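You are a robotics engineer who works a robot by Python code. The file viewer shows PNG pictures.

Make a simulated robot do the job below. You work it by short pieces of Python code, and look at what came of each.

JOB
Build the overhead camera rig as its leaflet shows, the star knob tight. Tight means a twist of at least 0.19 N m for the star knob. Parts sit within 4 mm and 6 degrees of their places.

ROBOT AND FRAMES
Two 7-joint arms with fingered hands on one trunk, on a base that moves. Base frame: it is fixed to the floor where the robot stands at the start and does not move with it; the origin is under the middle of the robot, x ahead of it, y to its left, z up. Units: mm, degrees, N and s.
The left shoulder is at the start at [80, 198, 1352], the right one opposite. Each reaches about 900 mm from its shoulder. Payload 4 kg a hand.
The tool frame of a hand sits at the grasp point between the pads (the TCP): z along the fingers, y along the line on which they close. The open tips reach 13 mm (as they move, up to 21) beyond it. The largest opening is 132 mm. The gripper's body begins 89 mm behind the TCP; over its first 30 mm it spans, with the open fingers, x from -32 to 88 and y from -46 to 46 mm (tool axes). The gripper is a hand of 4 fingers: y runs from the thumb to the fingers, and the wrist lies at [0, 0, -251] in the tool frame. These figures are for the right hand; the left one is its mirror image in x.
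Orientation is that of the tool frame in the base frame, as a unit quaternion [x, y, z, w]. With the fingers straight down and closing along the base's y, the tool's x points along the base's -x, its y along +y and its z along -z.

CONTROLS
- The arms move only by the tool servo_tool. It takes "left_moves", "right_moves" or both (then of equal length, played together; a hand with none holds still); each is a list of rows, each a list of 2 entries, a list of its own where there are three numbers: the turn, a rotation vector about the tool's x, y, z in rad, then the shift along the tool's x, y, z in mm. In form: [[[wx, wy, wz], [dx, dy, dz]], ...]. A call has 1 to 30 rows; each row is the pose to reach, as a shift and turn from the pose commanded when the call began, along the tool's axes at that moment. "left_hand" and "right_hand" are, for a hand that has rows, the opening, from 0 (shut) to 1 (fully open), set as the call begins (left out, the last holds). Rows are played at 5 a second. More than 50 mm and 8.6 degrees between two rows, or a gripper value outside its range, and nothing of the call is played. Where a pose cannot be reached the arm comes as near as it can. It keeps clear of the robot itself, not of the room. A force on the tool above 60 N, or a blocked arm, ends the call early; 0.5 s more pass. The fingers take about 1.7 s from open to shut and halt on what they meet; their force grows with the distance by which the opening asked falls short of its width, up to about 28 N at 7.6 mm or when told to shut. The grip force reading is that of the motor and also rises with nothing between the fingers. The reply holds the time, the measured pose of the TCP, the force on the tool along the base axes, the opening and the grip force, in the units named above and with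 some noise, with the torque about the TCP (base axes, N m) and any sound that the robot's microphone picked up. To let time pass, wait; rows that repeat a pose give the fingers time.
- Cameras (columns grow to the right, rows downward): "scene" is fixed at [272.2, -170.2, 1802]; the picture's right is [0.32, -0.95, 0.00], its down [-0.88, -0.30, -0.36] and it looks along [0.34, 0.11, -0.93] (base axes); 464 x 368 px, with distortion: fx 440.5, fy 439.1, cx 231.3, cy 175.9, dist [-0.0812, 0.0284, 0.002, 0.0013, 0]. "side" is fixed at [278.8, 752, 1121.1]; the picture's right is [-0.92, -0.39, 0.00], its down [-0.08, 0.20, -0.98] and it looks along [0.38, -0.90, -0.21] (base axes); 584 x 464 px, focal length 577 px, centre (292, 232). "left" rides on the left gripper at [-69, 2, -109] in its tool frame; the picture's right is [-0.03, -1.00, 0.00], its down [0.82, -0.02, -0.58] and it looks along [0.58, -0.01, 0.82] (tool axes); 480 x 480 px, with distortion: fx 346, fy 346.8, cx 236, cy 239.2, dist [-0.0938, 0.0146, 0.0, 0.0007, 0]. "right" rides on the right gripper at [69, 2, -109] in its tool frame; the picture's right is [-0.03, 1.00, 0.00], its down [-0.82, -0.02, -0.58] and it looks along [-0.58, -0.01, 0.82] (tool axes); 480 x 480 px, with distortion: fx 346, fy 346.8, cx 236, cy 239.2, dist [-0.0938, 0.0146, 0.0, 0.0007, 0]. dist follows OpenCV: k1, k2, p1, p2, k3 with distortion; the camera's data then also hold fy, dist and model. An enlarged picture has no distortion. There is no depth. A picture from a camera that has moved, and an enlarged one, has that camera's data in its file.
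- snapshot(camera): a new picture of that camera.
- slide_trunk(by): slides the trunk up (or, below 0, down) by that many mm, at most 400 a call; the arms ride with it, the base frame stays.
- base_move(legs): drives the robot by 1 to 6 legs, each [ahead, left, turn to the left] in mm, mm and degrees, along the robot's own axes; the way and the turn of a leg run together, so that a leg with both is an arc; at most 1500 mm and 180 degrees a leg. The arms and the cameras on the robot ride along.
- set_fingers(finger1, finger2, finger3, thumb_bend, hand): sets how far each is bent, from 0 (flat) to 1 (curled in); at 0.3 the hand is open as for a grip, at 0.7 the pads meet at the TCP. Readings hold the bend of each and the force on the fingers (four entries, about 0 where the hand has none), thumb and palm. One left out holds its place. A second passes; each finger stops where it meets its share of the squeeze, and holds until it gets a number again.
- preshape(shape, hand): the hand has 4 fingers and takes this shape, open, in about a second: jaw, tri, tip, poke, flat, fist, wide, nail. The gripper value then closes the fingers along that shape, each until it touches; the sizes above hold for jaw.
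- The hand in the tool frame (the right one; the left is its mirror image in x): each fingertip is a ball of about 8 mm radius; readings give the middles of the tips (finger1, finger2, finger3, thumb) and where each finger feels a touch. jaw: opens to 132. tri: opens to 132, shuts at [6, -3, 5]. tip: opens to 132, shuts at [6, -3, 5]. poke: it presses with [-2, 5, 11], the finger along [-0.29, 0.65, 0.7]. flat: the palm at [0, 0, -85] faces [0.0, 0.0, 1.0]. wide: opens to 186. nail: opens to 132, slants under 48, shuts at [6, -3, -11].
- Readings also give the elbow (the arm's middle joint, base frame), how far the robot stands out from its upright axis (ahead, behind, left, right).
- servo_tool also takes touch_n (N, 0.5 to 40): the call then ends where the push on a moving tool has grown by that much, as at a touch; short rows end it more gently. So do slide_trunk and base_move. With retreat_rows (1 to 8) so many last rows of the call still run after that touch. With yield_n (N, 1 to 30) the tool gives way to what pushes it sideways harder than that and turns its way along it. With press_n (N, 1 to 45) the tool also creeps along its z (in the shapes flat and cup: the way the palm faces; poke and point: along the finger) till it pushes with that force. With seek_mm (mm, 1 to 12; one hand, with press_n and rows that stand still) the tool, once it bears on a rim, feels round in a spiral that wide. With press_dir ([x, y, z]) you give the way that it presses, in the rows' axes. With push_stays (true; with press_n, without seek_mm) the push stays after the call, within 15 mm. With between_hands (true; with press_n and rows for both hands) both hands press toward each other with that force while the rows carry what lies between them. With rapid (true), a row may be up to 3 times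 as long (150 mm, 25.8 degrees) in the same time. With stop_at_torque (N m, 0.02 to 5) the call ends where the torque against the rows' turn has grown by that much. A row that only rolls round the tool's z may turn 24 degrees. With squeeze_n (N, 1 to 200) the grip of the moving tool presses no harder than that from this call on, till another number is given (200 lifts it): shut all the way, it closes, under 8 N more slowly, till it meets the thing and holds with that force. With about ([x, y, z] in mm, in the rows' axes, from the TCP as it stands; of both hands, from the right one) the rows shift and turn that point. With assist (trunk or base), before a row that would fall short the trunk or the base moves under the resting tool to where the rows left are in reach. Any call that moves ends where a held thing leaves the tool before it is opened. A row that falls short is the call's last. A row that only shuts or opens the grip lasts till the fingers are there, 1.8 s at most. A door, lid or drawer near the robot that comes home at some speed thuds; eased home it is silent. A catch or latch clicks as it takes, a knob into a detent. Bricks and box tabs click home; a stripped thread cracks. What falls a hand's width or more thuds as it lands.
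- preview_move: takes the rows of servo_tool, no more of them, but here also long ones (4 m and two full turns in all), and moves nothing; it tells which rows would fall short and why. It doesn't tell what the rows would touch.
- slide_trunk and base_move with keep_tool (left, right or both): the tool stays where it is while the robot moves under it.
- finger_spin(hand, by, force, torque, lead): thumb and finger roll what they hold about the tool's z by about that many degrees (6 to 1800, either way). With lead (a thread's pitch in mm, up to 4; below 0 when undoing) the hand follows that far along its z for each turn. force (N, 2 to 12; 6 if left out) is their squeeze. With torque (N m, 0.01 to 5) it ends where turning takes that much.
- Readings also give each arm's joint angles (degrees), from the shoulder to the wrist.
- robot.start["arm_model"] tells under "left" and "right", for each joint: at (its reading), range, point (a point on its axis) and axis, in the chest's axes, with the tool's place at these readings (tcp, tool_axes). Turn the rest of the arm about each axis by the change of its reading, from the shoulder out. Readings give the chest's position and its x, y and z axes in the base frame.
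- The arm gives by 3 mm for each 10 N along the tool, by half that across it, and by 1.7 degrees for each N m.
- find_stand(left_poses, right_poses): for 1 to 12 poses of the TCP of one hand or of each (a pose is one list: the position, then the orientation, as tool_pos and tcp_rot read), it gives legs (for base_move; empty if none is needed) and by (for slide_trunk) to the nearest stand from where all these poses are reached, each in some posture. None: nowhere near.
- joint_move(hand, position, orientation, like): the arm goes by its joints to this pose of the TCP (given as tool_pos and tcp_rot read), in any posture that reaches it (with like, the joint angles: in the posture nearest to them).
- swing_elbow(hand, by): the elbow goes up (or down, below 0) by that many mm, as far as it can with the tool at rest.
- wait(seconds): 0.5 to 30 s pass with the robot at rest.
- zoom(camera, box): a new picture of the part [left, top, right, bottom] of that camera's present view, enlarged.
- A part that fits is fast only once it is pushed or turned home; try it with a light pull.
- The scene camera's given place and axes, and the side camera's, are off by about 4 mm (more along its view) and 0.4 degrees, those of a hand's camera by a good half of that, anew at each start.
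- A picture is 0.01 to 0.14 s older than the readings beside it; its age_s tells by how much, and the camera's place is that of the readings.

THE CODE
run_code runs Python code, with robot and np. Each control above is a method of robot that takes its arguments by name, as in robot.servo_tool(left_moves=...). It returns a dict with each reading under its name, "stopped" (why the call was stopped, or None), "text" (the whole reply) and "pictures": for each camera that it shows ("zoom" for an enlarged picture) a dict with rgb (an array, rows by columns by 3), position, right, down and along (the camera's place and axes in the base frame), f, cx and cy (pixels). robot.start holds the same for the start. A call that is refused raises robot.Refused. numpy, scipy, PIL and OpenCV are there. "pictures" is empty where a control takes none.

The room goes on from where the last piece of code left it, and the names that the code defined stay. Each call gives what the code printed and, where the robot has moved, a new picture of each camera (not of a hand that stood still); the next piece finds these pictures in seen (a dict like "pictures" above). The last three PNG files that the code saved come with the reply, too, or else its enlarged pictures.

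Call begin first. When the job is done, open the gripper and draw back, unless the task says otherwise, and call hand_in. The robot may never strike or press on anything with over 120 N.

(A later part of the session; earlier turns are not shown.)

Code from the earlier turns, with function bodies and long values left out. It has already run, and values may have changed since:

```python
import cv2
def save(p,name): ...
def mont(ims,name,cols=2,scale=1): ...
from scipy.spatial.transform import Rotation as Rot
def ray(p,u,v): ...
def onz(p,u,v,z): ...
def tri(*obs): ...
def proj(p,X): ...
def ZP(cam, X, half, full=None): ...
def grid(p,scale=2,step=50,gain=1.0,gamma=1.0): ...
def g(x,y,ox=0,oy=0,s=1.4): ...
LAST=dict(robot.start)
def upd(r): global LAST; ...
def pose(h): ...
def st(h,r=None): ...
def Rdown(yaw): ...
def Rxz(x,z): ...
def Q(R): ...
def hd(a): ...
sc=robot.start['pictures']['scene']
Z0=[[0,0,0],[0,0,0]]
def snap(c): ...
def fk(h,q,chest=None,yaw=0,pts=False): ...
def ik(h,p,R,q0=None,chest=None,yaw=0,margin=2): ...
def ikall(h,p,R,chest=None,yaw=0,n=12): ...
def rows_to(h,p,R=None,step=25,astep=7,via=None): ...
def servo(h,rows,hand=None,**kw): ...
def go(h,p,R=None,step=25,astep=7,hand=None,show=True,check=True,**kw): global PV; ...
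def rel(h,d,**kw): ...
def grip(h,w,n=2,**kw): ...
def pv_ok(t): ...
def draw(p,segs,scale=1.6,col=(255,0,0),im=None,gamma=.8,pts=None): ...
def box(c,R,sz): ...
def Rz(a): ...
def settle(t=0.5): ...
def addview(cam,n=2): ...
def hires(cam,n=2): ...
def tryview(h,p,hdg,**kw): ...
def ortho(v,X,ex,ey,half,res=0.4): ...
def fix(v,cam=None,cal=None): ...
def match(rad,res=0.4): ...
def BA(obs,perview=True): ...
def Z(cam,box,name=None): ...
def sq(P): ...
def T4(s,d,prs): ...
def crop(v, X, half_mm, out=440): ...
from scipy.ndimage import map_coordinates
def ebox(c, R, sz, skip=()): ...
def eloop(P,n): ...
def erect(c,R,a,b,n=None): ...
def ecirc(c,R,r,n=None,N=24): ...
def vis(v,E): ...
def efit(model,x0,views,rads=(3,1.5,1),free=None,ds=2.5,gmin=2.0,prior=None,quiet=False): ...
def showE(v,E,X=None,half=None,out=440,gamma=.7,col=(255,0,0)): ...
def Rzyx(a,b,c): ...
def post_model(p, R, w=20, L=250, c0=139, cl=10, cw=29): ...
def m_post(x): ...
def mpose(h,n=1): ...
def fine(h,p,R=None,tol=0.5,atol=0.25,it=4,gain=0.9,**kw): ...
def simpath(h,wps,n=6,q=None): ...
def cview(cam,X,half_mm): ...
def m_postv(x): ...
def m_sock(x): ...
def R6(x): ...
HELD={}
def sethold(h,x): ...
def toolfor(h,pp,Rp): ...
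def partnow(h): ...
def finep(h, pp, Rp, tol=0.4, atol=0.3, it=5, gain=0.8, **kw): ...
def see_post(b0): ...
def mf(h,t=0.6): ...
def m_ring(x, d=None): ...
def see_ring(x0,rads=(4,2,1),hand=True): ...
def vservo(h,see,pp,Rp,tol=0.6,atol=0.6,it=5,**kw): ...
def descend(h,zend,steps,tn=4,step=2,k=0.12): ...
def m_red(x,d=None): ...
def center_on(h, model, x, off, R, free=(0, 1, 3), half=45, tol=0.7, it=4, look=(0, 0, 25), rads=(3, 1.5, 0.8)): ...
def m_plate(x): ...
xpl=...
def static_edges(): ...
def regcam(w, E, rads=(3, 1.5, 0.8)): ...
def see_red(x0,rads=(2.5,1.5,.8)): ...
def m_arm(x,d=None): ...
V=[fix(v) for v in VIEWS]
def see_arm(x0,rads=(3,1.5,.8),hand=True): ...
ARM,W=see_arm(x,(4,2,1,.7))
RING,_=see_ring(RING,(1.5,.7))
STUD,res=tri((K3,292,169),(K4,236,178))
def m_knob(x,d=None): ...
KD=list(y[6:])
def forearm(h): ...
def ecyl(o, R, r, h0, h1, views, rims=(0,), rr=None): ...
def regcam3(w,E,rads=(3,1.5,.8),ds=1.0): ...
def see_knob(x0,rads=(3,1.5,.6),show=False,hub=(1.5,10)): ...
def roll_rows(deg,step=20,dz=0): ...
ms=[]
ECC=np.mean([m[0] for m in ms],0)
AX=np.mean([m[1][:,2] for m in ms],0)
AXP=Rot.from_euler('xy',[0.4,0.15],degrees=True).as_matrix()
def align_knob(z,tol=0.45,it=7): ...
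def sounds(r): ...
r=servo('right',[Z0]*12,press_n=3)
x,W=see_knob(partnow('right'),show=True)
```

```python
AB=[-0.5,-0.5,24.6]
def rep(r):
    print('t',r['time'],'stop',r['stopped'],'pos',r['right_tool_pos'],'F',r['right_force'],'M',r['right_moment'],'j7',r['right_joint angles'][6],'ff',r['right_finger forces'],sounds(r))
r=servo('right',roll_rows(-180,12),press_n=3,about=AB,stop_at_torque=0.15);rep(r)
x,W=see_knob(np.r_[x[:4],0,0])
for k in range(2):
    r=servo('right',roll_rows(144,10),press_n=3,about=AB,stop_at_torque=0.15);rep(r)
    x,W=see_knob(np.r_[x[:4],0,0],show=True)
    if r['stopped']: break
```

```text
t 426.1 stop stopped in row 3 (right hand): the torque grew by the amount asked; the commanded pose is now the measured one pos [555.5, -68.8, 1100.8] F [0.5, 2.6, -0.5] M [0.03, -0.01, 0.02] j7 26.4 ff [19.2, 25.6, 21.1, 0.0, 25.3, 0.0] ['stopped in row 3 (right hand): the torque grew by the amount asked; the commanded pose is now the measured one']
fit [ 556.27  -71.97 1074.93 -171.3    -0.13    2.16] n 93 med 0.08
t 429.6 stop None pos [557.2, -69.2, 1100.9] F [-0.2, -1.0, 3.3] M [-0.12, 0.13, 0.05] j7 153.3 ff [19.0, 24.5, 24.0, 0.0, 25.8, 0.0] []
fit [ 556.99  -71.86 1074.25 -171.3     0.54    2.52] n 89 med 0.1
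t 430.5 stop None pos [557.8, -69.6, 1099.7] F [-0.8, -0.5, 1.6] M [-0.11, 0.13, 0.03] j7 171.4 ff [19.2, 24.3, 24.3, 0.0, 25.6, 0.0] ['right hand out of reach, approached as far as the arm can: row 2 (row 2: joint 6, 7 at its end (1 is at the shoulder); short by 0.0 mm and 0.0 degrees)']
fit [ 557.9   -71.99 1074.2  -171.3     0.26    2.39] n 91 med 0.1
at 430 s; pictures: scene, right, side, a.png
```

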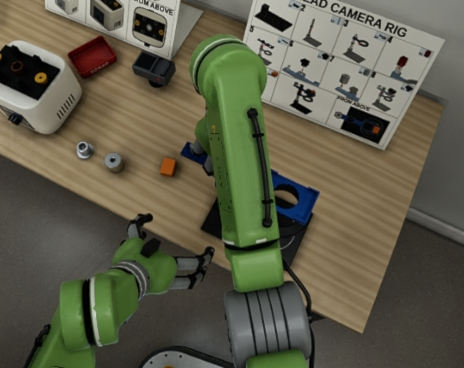

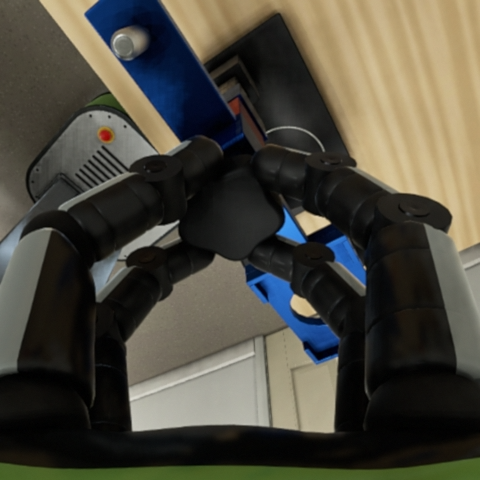

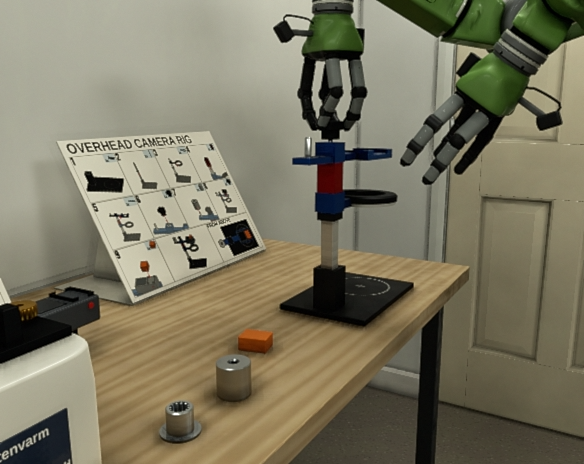

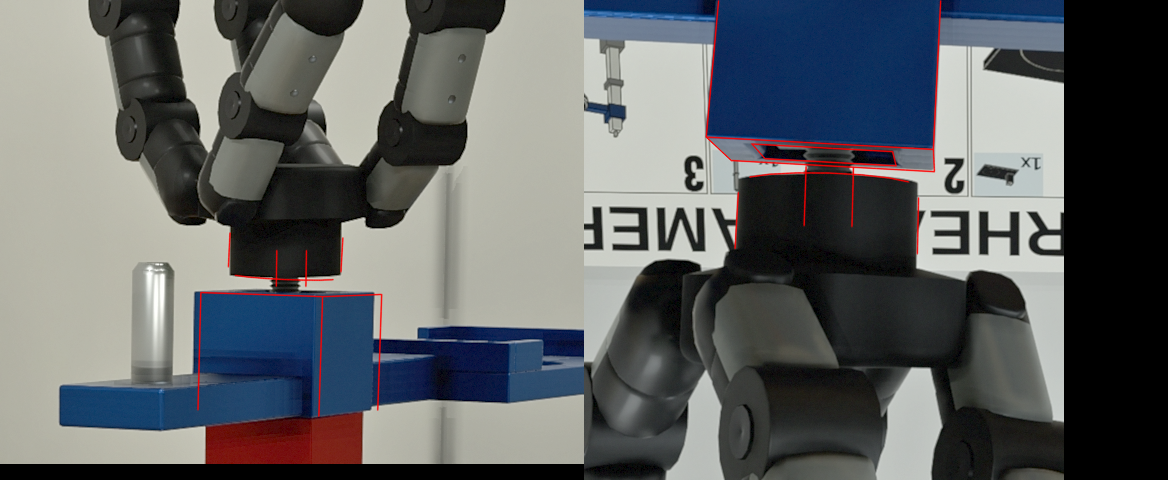

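```python
grip('right',0.38,n=3)
r=servo('right',roll_rows(-300,22),touch_n=None) if False else servo('right',roll_rows(-300,22));rep(r)
x,W=see_knob(np.r_[STUD[:2],x[2],0,0,0],show=True)
def knob_angle(x):
    w=cview('right',x[:3]+[0,0,22],36);best=None
    im=cv2.GaussianBlur((255*(w['rgb']/255.)**.6).astype(np.float32),(0,0),1.5).mean(2);gx=cv2.Sobel(im,cv2.CV_32F,1,0);gy=cv2.Sobel(im,cv2.CV_32F,0,1);G=cv2.GaussianBlur(np.hypot(gx,gy),(0,0),2)
    th=np.arange(120)*2*np.pi/120
    for a in range(0,72,2):
        rr=KD[0]+KD[1]*np.cos(5*(th-np.radians(a)));P=np.c_[rr*np.cos(th),rr*np.sin(th),np.full(120,KD[2]-1)]+x[:3]
        for dx in range(-3,4):
            for dy in range(-3,4):
                uv=proj(w,P+[dx,dy,0]);s=np.sqrt(map_coordinates(G,[uv[:,1],uv[:,0]],order=1)).sum()
                if best is None or s>best[0]: best=(s,a,dx,dy)
    y=efit(m_knob,np.r_[x[0]+best[2],x[1]+best[3],x[2],best[1],0,0],[w],rads=(1.5,.7),free=[0,1,3],quiet=True)
    return y,w
y,w=knob_angle(x);p,R=pose('right');hh=np.degrees(np.arctan2(R[1,0],R[0,0]));print('knob (hand cam)',y,'tcp',p,'heading',hh,'lobe off y',(y[3]-hh-90+18)%36-18)
mont([showE(W[0],ecyl(x[:3],R6(x),14.1,1.5,10,W),gamma=.6),showE(w,m_knob(y),gamma=.5)],'a.png')
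```

```text
t 435.9 stop None pos [556.3, -68.4, 1099.4] F [0.0, -0.7, 0.0] M [-0.01, 0.0, 0.03] j7 -100.7 ff [0.0, 0.0, 0.1, 0.0, 0.0, 0.1] []
fit [ 557.02  -71.94 1074.34    0.      0.19   -2.45] n 88 med 0.11
knob (hand cam) [ 556.34  -71.48 1074.34   23.82    0.      0.  ] tcp [ 556.3  -68.4 1099.4] heading -8.718661229509593 lobe off y 14.537498060076281
at 436 s; pictures: scene, right, side, a.png
```

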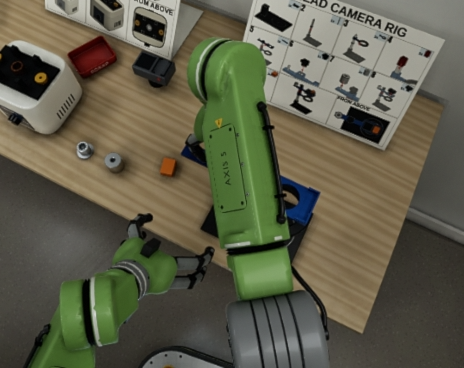

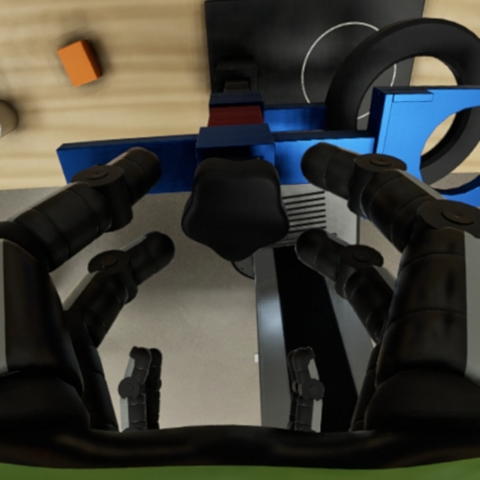

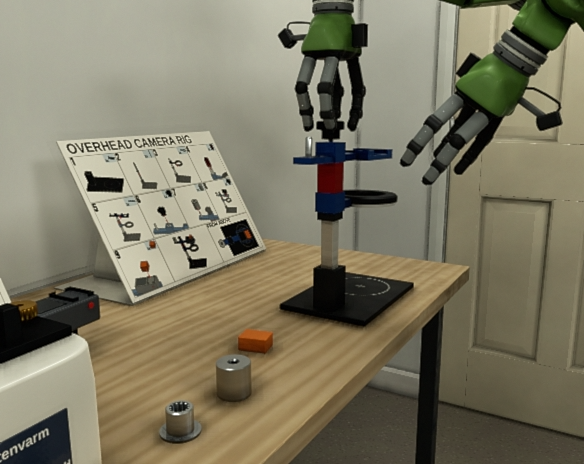

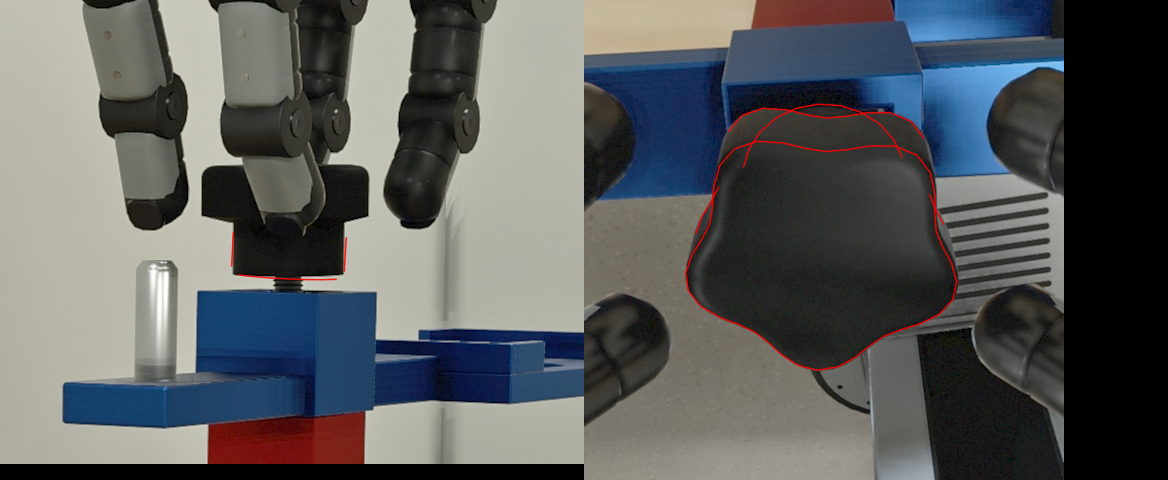

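```python
KZ=x[2]
def recenter(KZ,j7t=-150,it=4):
    for k in range(it):
        y,w=knob_angle(np.r_[STUD[0]+.3,STUD[1],KZ,0,0,0]);p,R=pose('right');hh=np.degrees(np.arctan2(R[1,0],R[0,0]))
        da=(y[3]-hh-90+18)%36-18;j7=LAST['right_joint angles'][6]
        if k==0: da+=36*round((j7-da-j7t)/36)
        if j7-da<-168: da-=36
        e=y[:3]+[0,0,24.6]-p;Rt=AXP@Rdown(hh+da);wv=Rot.from_matrix(R.T@Rt).as_rotvec();tl=np.degrees(np.linalg.norm(wv[:2]))
        print('  e',e,'da %.1f tilt %.2f j7 %.0f'%(da,tl,j7))
        if (np.linalg.norm(e*[1,1,.5])<0.9 and abs(da)<3 and tl<.7) or k==it-1: break
        if tl<.4 and abs(da)<2: wv=wv*0
        d=R.T@e*.8;n=int(max(1,np.ceil(abs(da)/7)));rows=[[(wv*i/n).tolist(),(d*i/n).tolist()] for i in range(1,n+1)]
        servo('right',rows+[rows[-1]]*2)
    return y
def stroke(sq=10,tq=0.12,step=10,press=2.5):
    r=grip('right',0.0,n=6,squeeze_n=sq);rep(r)
    j7=r['right_joint angles'][6];tot=160-j7;done=0
    while done<tot-1:
        d=min(step*29,tot-done);r=servo('right',roll_rows(d,step),press_n=press,stop_at_torque=tq);rep(r);done+=d
        if r['stopped']: break
    return r
y=recenter(KZ)
r=stroke()
x,W=see_knob(np.r_[STUD[:2],KZ-1.2,0,0,0],show=True)
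```

```text
e [ 0.04 -3.05 -0.46] da 50.5 tilt 0.36 j7 -101
  e [-2.8   0.58  1.84] da 0.3 tilt 0.37 j7 -151
  e [ 1.03  0.25 -0.56] da 1.0 tilt 0.37 j7 -151
  e [-0.06  1.19 -0.96] da 0.2 tilt 0.37 j7 -151
t 442.7 stop None pos [555.7, -71.4, 1099.6] F [0.6, -0.1, -0.3] M [0.07, 0.03, 0.03] j7 -150.7 ff [7.2, 5.5, 5.8, 0.0, 6.7, 0.0] []
t 449.0 stop None pos [554.9, -71.6, 1097.1] F [-0.7, 0.6, 2.7] M [0.05, 0.0, 0.05] j7 111.0 ff [12.7, 9.8, 10.2, 0.0, 11.3, 0.0] []
t 450.1 stop None pos [555.3, -71.8, 1097.0] F [0.4, 1.4, 3.1] M [0.04, -0.02, 0.05] j7 131.7 ff [13.0, 9.8, 9.8, 0.1, 11.6, 0.1] []
fit [ 556.56  -71.93 1073.26    0.      0.04   -2.74] n 87 med 0.11
at 450 s; pictures: scene, right, side, a.png
```

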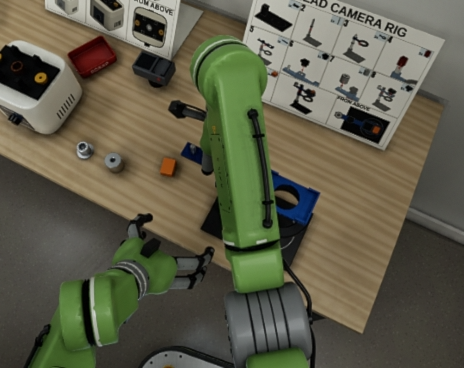

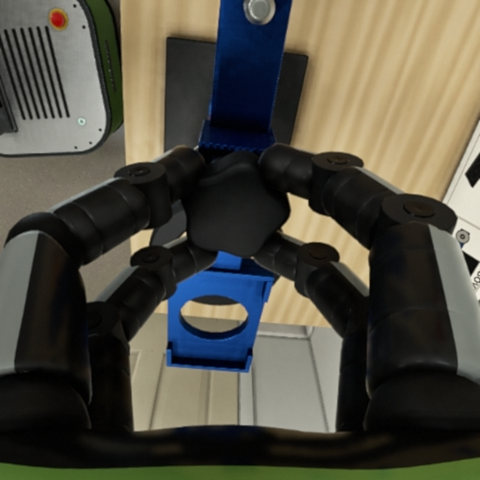

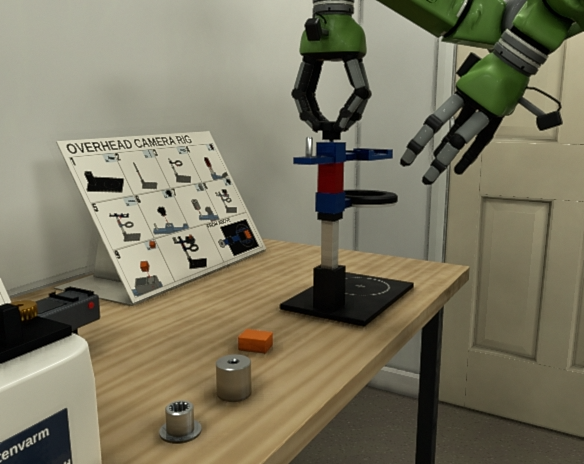

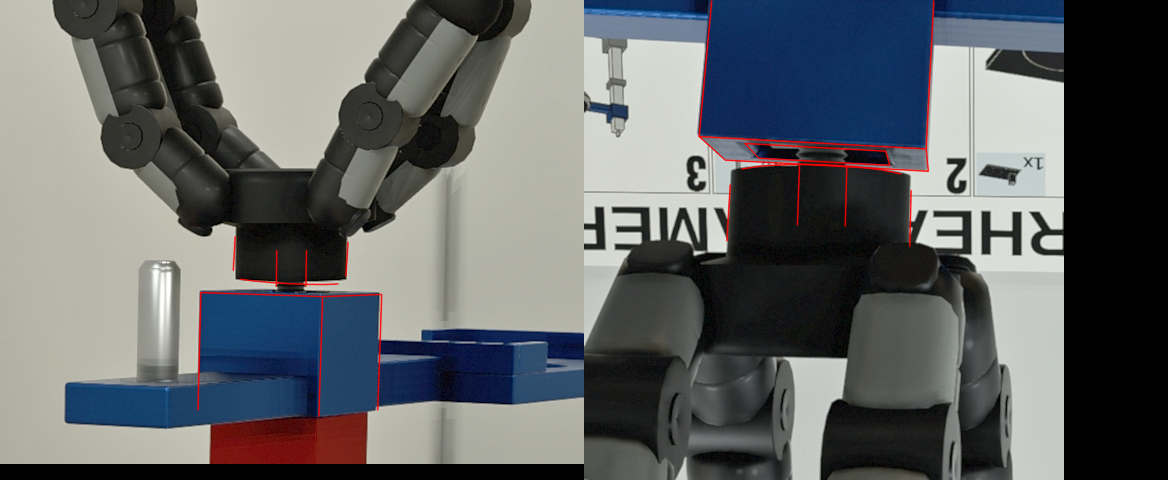

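```python
def kz(z0):
    wl=cview('left',[556,-71,1082],36);ws=cview('side',[556,-71,1085],30)
    return ws,wl
KZ=1073.2
def stroke(sq=10,tq=0.12,step=10,press=2.5):
    r=grip('right',0.0,n=6,squeeze_n=sq);h0=pose('right')[1]
    tot=0
    for k in range(2):
        j7=LAST['right_joint angles'][6];d=min(step*28,163-j7)
        if d<10: break
        Ra=pose('right')[1];r=servo('right',roll_rows(d,step),press_n=press,stop_at_torque=tq);rep(r)
        a=np.degrees(Rot.from_matrix(Ra.T@pose('right')[1]).as_rotvec()[2]);a=(a+20)%360-20;tot+=a
        if r['stopped']: break
    print('turned',round(tot));return r,tot
def windback():
    grip('right',0.38,n=3);r=servo('right',roll_rows(-(LAST['right_joint angles'][6]+150),22))
for s in range(2):
    windback();y=recenter(KZ,it=3)
    r,tot=stroke();KZ-=1.25*tot/360;print('KZ',KZ)
    if r['stopped']: break
ws,wl=kz(KZ);mont([grid(ws,1,gamma=.6),grid(wl,1,gamma=.6)],'a.png')
```

```text
e [ 0.    0.31 -0.1 ] da 43.5 tilt 0.44 j7 -122
  e [ 0.07  2.   -0.1 ] da 0.6 tilt 0.40 j7 -165
  e [-0.59  0.17  0.5 ] da 0.1 tilt 0.19 j7 -165
t 466.8 stop None pos [556.0, -69.2, 1096.2] F [-0.5, 0.3, 2.1] M [-0.01, 0.05, 0.04] j7 91.6 ff [8.8, 8.8, 9.2, 0.0, 9.6, 0.1] []
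t 469.0 stop None pos [555.8, -69.3, 1095.9] F [-1.3, -0.3, 2.7] M [-0.01, 0.0, 0.04] j7 159.8 ff [9.1, 9.1, 9.5, 0.1, 9.5, 0.1] []
turned 352
KZ 1071.9794098943064
  e [ 0.08 -0.7   1.48] da 14.4 tilt 0.10 j7 -127
  e [-1.1  -0.44 -1.22] da 0.1 tilt 0.21 j7 -141
  e [ 0.41  0.4  -0.52] da 0.1 tilt 0.21 j7 -140
t 484.8 stop None pos [555.1, -71.5, 1094.6] F [0.3, 1.0, 2.1] M [-0.01, -0.06, 0.0] j7 116.5 ff [11.0, 8.7, 9.9, 0.1, 10.0, 0.0] []
t 486.2 stop None pos [555.3, -71.4, 1094.3] F [-0.7, -1.3, 2.9] M [-0.06, 0.02, 0.04] j7 162.1 ff [10.6, 9.1, 10.7, 0.1, 9.8, 0.0] []
turned 327
KZ 1070.8448264309466
at 486 s; pictures: scene, right, side, a.png
```

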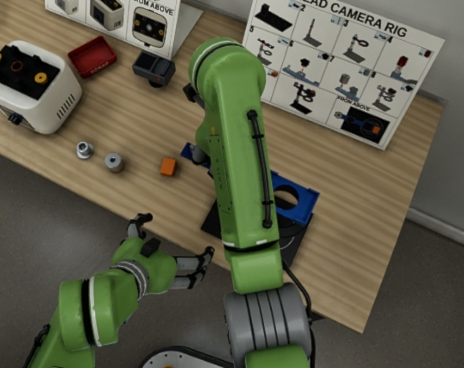

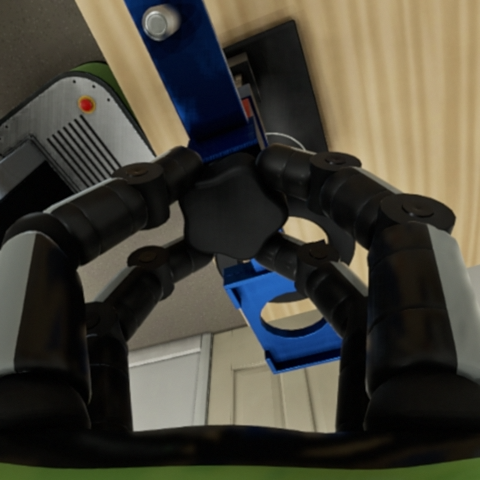

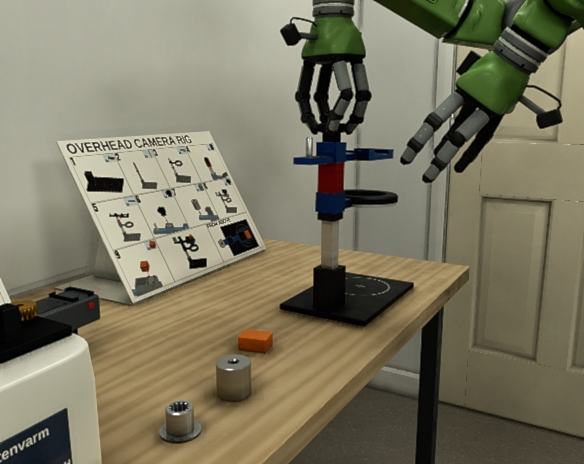

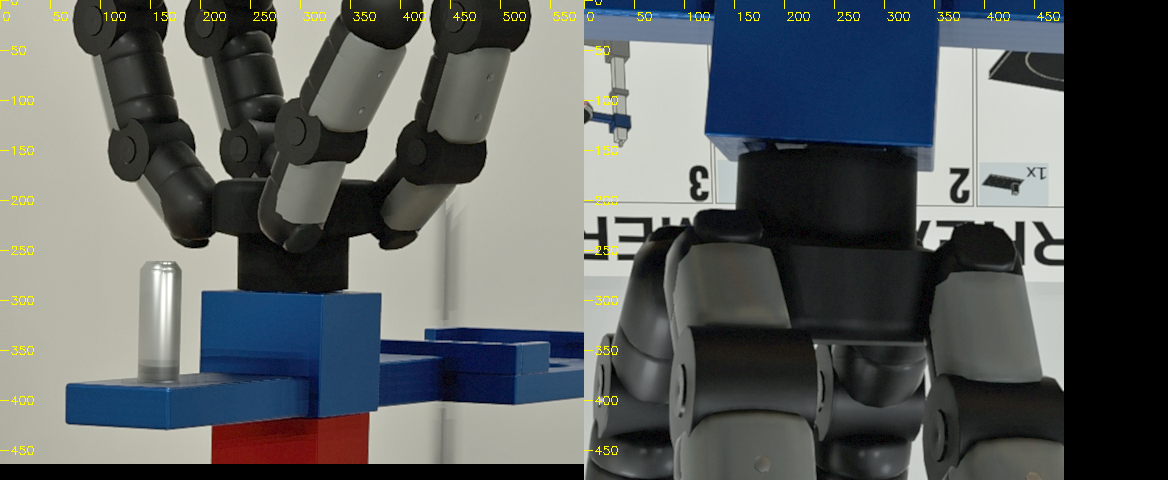

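```python
windback();y=recenter(KZ,it=4)
r=grip('right',0.0,n=8,squeeze_n=16);rep(r);tot=0
for k in range(4):
    j7=LAST['right_joint angles'][6];d=min(100,163-j7)
    if d<10: break
    Ra=pose('right')[1];r=servo('right',roll_rows(d,5),press_n=2.5,stop_at_torque=0.12);rep(r)
    tot+=np.degrees(Rot.from_matrix(Ra.T@pose('right')[1]).as_rotvec()[2])
    if r['stopped'] or r['right_moment'][2]>0.14: break
KZ-=1.25*tot/360;print('turned',tot,KZ)
print([settle()['right_moment'] for k in range(3)])
ws,wl=kz(KZ);mont([grid(ws,1,gamma=.6),grid(wl,1,gamma=.6)],'a.png')
```

```text
e [-0.96  0.63  1.24] da 13.0 tilt 0.30 j7 -127
  e [-0.48  0.1  -0.96] da 0.4 tilt 0.16 j7 -139
t 495.8 stop None pos [555.0, -71.5, 1094.9] F [-0.1, 0.6, -0.4] M [0.04, -0.03, 0.0] j7 -139.3 ff [8.3, 8.2, 8.1, 0.0, 7.2, 0.1] []
t 500.3 stop None pos [554.8, -70.9, 1093.7] F [1.1, 2.9, 2.5] M [0.02, -0.09, 0.06] j7 -47.2 ff [14.0, 14.3, 15.7, 0.1, 14.3, 0.0] []
t 504.7 stop None pos [554.8, -71.1, 1093.6] F [0.8, 1.0, 3.5] M [0.04, -0.06, 0.06] j7 43.9 ff [15.7, 15.5, 16.0, 0.0, 13.6, 0.0] []
t 508.5 stop stopped in row 17 (right hand): the torque grew by the amount asked; the commanded pose is now the measured one pos [555.2, -70.3, 1093.3] F [-0.1, -0.6, 0.6] M [-0.02, 0.01, -0.11] j7 115.0 ff [16.4, 15.9, 16.2, 0.0, 14.7, 0.0] ['stopped in row 17 (right hand): the torque grew by the amount asked; the commanded pose is now the measured one']
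turned 276.2054091876503 1069.8857798712672
[[-0.01, -0.02, -0.03], [-0.01, -0.01, -0.05], [0.0, -0.01, -0.06]]
at 510 s; pictures: scene, right, side, a.png
```

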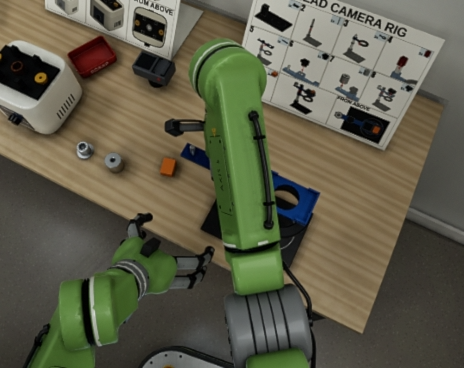

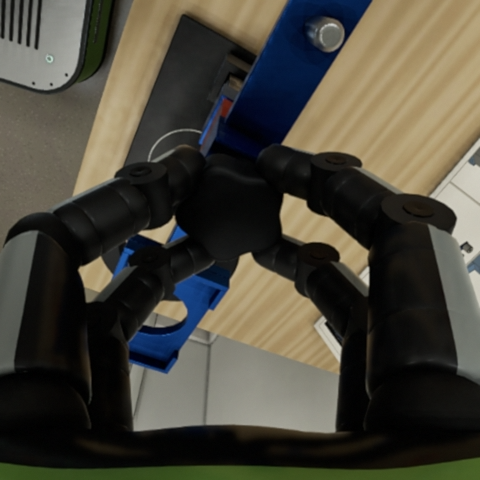

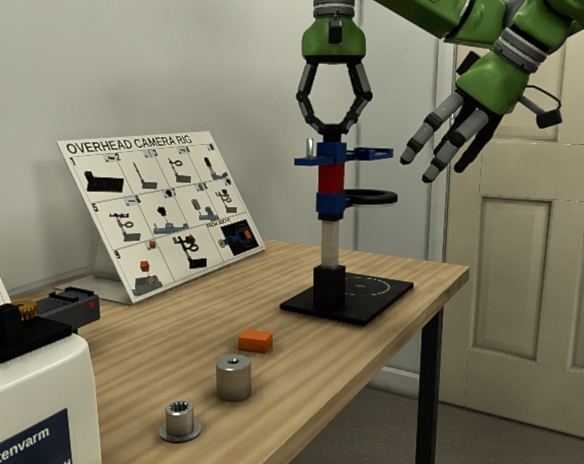

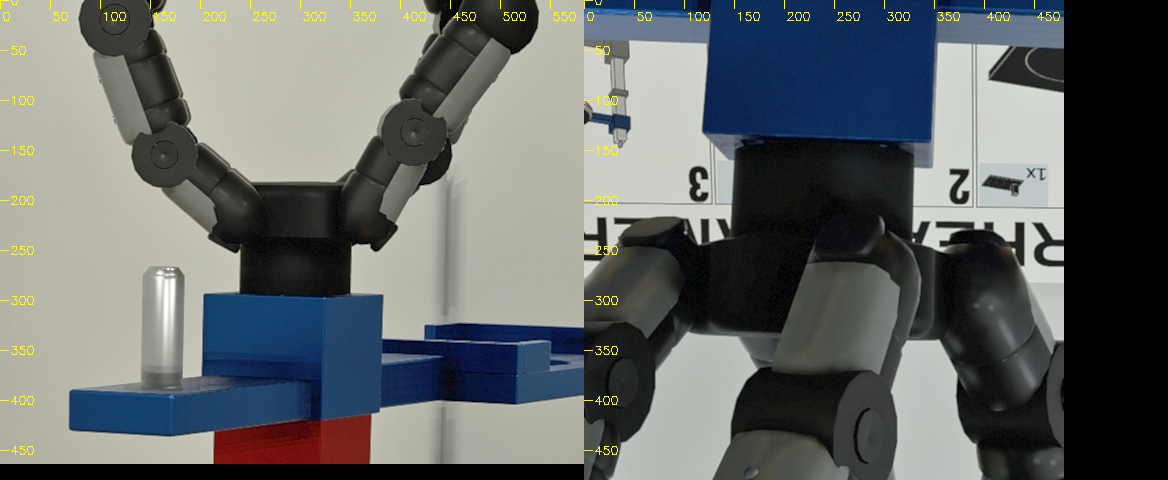

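```python
grip('right',0.38,n=3);r=servo('right',roll_rows(-150,20))
y=recenter(KZ,j7t=-30,it=5);A0=y[3];print('knob angle',A0)
r=grip('right',0.0,n=10,squeeze_n=26);rep(r);R_0=pose('right')[1]
def mz(n=4): return np.mean([settle()['right_moment'] for k in range(n)],0)
print('M0',mz())
for k in range(25):
    r=servo('right',roll_rows(1.5,0.75)+[roll_rows(1.5)[-1]],stop_at_torque=0.2);m=mz(3)
    print(k,round(np.degrees(Rot.from_matrix(R_0.T@pose('right')[1]).as_rotvec()[2]),1),'M',m,'last',r['right_moment'][2],r['right_force'],r['stopped'],sounds(r))
    if m[2]>0.27 or r['stopped']: break
ws,wl=kz(KZ);mont([grid(ws,1,gamma=.6),grid(wl,1,gamma=.6)],'a.png')
```

```text
e [-1.02 -0.06 -1.51] da -5.7 tilt 0.26 j7 -24
  e [ 0.45 -1.47 -0.81] da -0.2 tilt 0.41 j7 -18
  e [0.5  1.5  0.19] da 0.1 tilt 0.19 j7 -18
  e [-0.2   0.37 -0.41] da 0.4 tilt 0.19 j7 -18
knob angle 58.636538756975206
t 521.3 stop None pos [553.9, -71.5, 1094.5] F [-0.4, 0.1, 0.0] M [0.0, -0.04, 0.02] j7 -18.0 ff [14.2, 16.1, 16.8, 0.0, 13.8, 0.0] []
M0 [ 0.02 -0.01  0.  ]
0 1.5 M [ 0.06 -0.02  0.1 ] last 0.1 [-0.6, 0.3, 0.0] None []
1 2.6 M [ 0.04 -0.04  0.24] last 0.22 [0.5, 2.2, 0.4] None []
2 4.2 M [ 0.05 -0.03  0.26] last 0.27 [-1.7, 1.9, 0.4] None []
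3 5.5 M [ 0.01 -0.01  0.28] last 0.26 [-0.6, 1.7, 0.1] None []
at 533 s; pictures: scene, right, side, a.png
```

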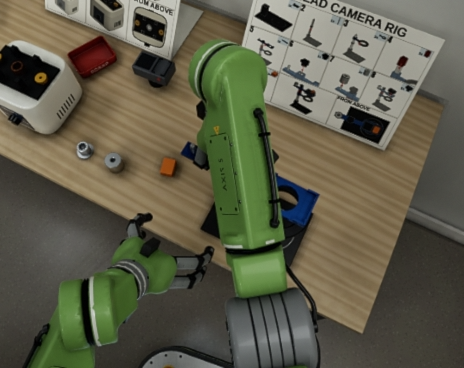

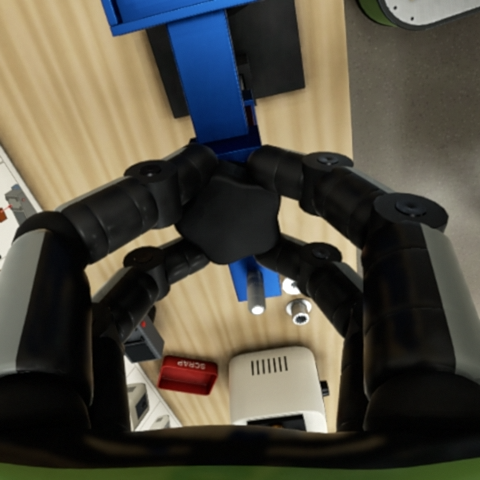

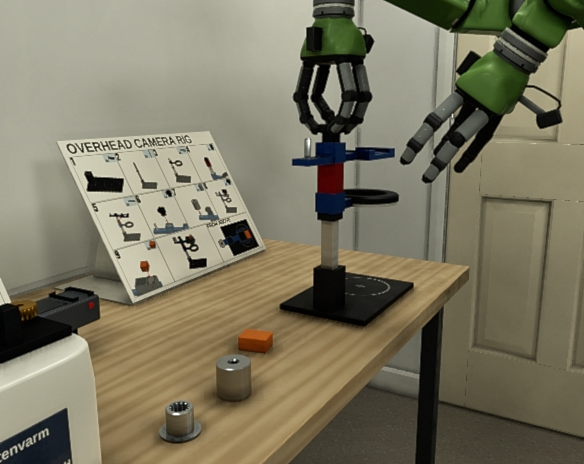

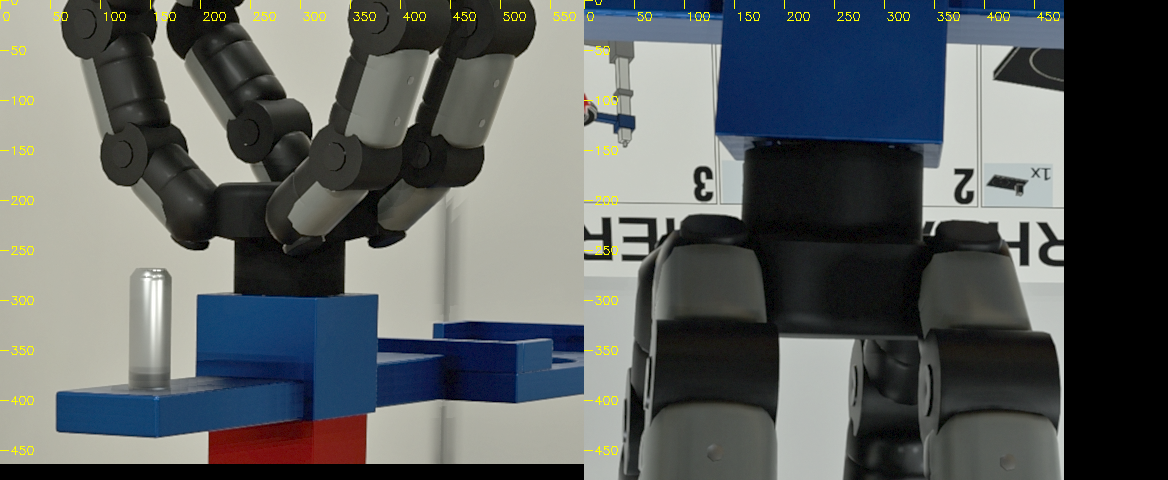

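```python
def see_plate():
    W=[cview('side',[560,-60,813],80),cview('side',[540,-190,813],70),cview('scene',[540,-140,813],140)]
    return efit(m_plate,xpl,W,rads=(3,1.5,.7),free=[0,1,2],quiet=True)[:3]
print('plate',see_plate(),'was',xpl[:3])
for k in range(6):
    r=servo('right',roll_rows(1.5,0.75)+[roll_rows(1.5)[-1]],stop_at_torque=0.2);m=mz(4)
    print(k,round(np.degrees(Rot.from_matrix(R_0.T@pose('right')[1]).as_rotvec()[2]),1),'M',m,r['stopped'],sounds(r),'plate',see_plate())
    if m[2]>0.33 or r['stopped']: break
w=cview('right',[555,-71,1090],36);mont([grid(w,1,gamma=.5),cview('side',[556,-71,1085],30)['rgb']],'a.png')
```

```text
plate [ 538.49 -188.15  -97.13] was [ 538.69 -188.43  -97.9 ]
0 7.2 M [ 0.03 -0.04  0.31] None [] plate [ 538.53 -188.15  -97.15]
1 8.4 M [ 0.03 -0.03  0.33] None [] plate [ 538.48 -188.14  -97.14]
at 538 s; pictures: scene, side, a.png
```

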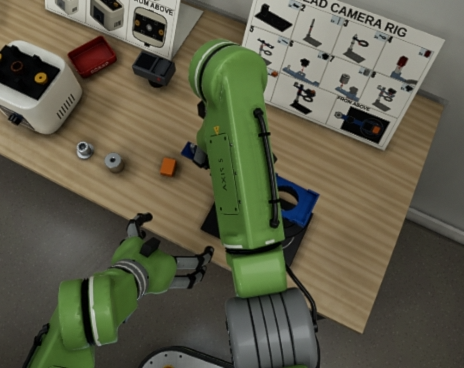

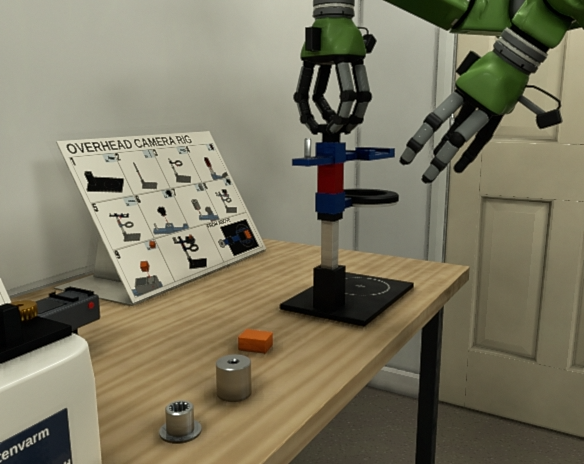

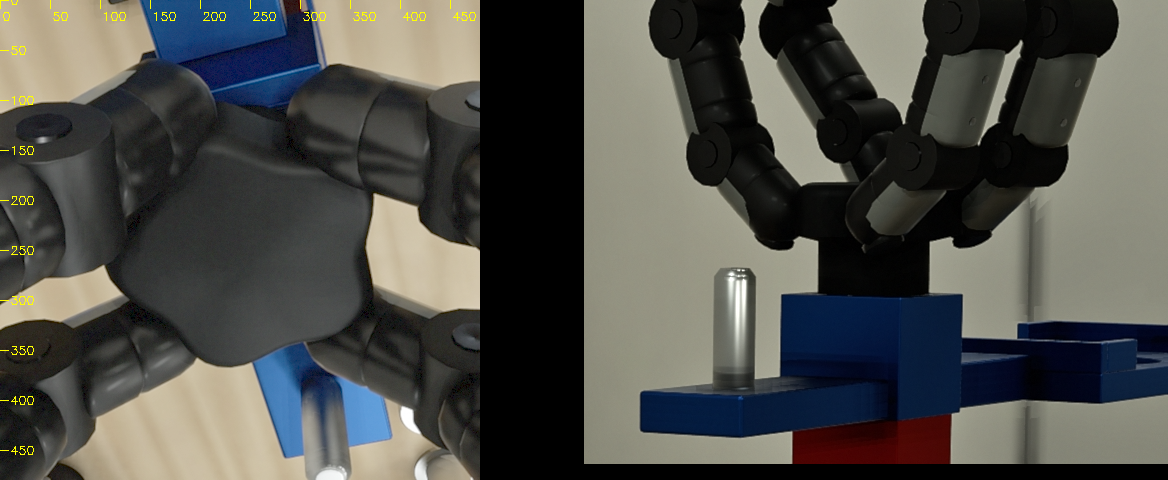

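```python
r=grip('right',0.4,n=4);rep(r)
y,w=knob_angle(np.r_[STUD[0]+.3,STUD[1],KZ,0,0,0]);print('knob',y,'before',A0);KNOB=y
rel('right',[0,0,50],step=8,touch_n=3,show=False)
go('right',[500,-330,1140],Rdown(-100),show=False)
go('right',[440,-440,1090],Rdown(-100),show=False)
ARM,W=see_arm(ARM+[0,0,-1,-1,0,-1.2],(3,2,1,.7));RING,W2=see_ring(RING+[0,0,0,-1,0,-1],(3,1.5,.7));print(see_plate())
mont([showE(W[0],m_arm(ARM)),showE(W2[1],m_ring(RING)),cview('scene',[545,-130,1000],130)['rgb'],np.rot90(snap('left')['rgb'],2)],'a.png')
```

```text
t 539.8 stop None pos [554.9, -71.8, 1094.5] F [-0.6, 0.8, -0.3] M [0.02, -0.02, 0.0] j7 -9.8 ff [0.1, 0.1, 0.1, 0.0, 0.0, 0.0] []
knob [ 553.23  -71.56 1069.89   53.86    0.      0.  ] before 58.636538756975206
fit [ 555.73  -71.07 1040.19  -98.24   -0.16    1.55] n 756 med 0.15
fit [555.54 -70.65 965.2  -97.66  -0.29   1.48] n 569 med 0.09
[ 538.77 -188.41  -96.92]
at 547 s; pictures: scene, right, side, a.png
```

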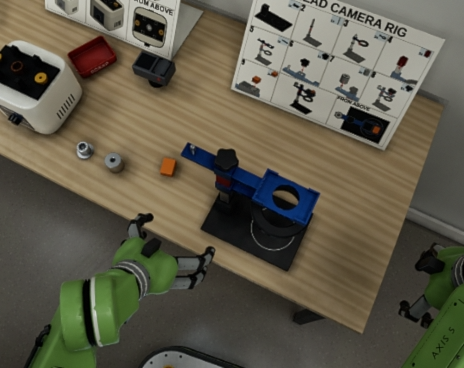

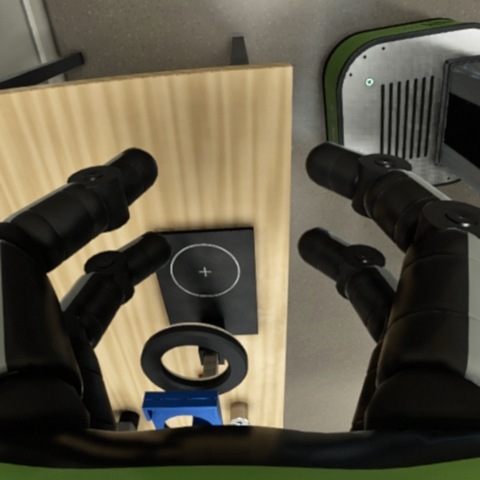

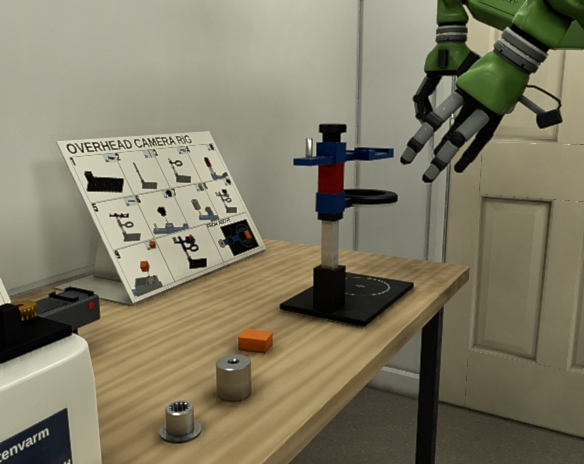

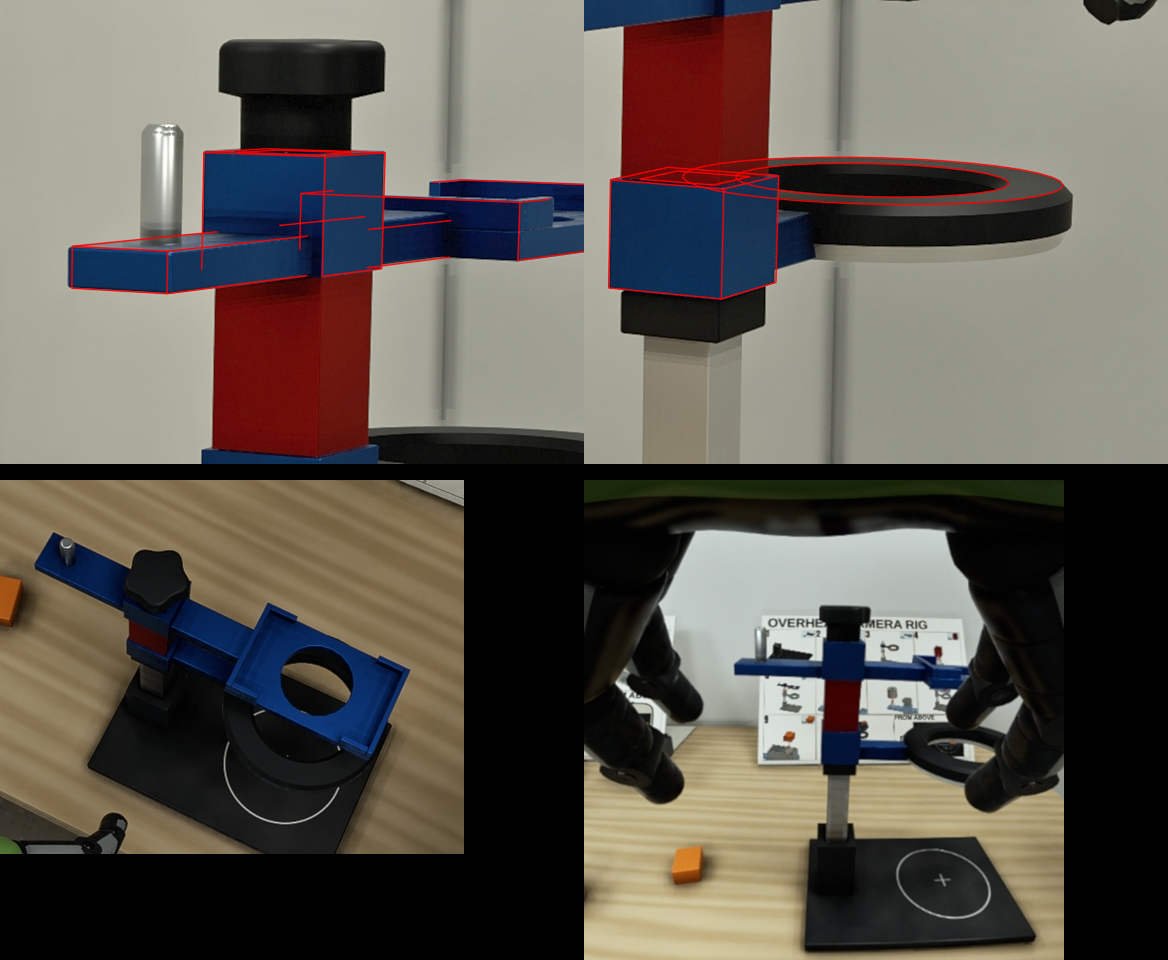

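```python
go('left',[430,150,1040],Rdown(-50),hand=0.42,step=15,show=False)
C1=cview('side',[569.6,218.8,822],35);C2=cview('scene',[569.6,218.8,822],35)
def m_cw(x,W,d=None):
    r,h,rt,ri=CD if d is None else d;R=R6(x);o=np.array(x[:3])
    return ecyl(o,R,r,3,h-3,W,rims=(1.,),rr=r)+ecirc(o+R[:,2]*h,R,rt)+ecirc(o+R[:,2]*h,R,ri,N=12)
CD=[19,39.7,17.8,6.5]
y=efit(lambda x:m_cw(x[:6],[C1,C2],x[6:]),np.r_[569.6,218.8,801,0,0,0,CD],[C1,C2],rads=(2,1,.5),free=[0,1,6,7,8,9],ds=1.5);xc=y[:6];CD=list(y[6:])
P1=cview('side',[565,-4,1070],25);P2=cview('scene',[565,-4,1070],25)
PIN0=ARM[:3]+R6(ARM)@[-67.8,0.2,37.1];print(PIN0)
print('bush',onz(V[13],*np.array([86,152])*4*1.0,805) if False else onz(fix(sc,'scene'),86,152,803))
mont([showE(w,m_cw(xc,[C1,C2])) for w in(C1,C2)]+[draw(w,[],1,pts=[PIN0]) for w in(P1,P2)],'a.png')
```

```text
!! off by 3.5369478367654263
fit [569.73 219.24 801.     0.     0.     0.    19.95  39.79  19.06   7.05] n 276 med 0.05
[ 565.6    -5.03 1079.1 ]
bush [579.82 306.95 803.  ]
at 551 s; pictures: scene, left, side, a.png
```

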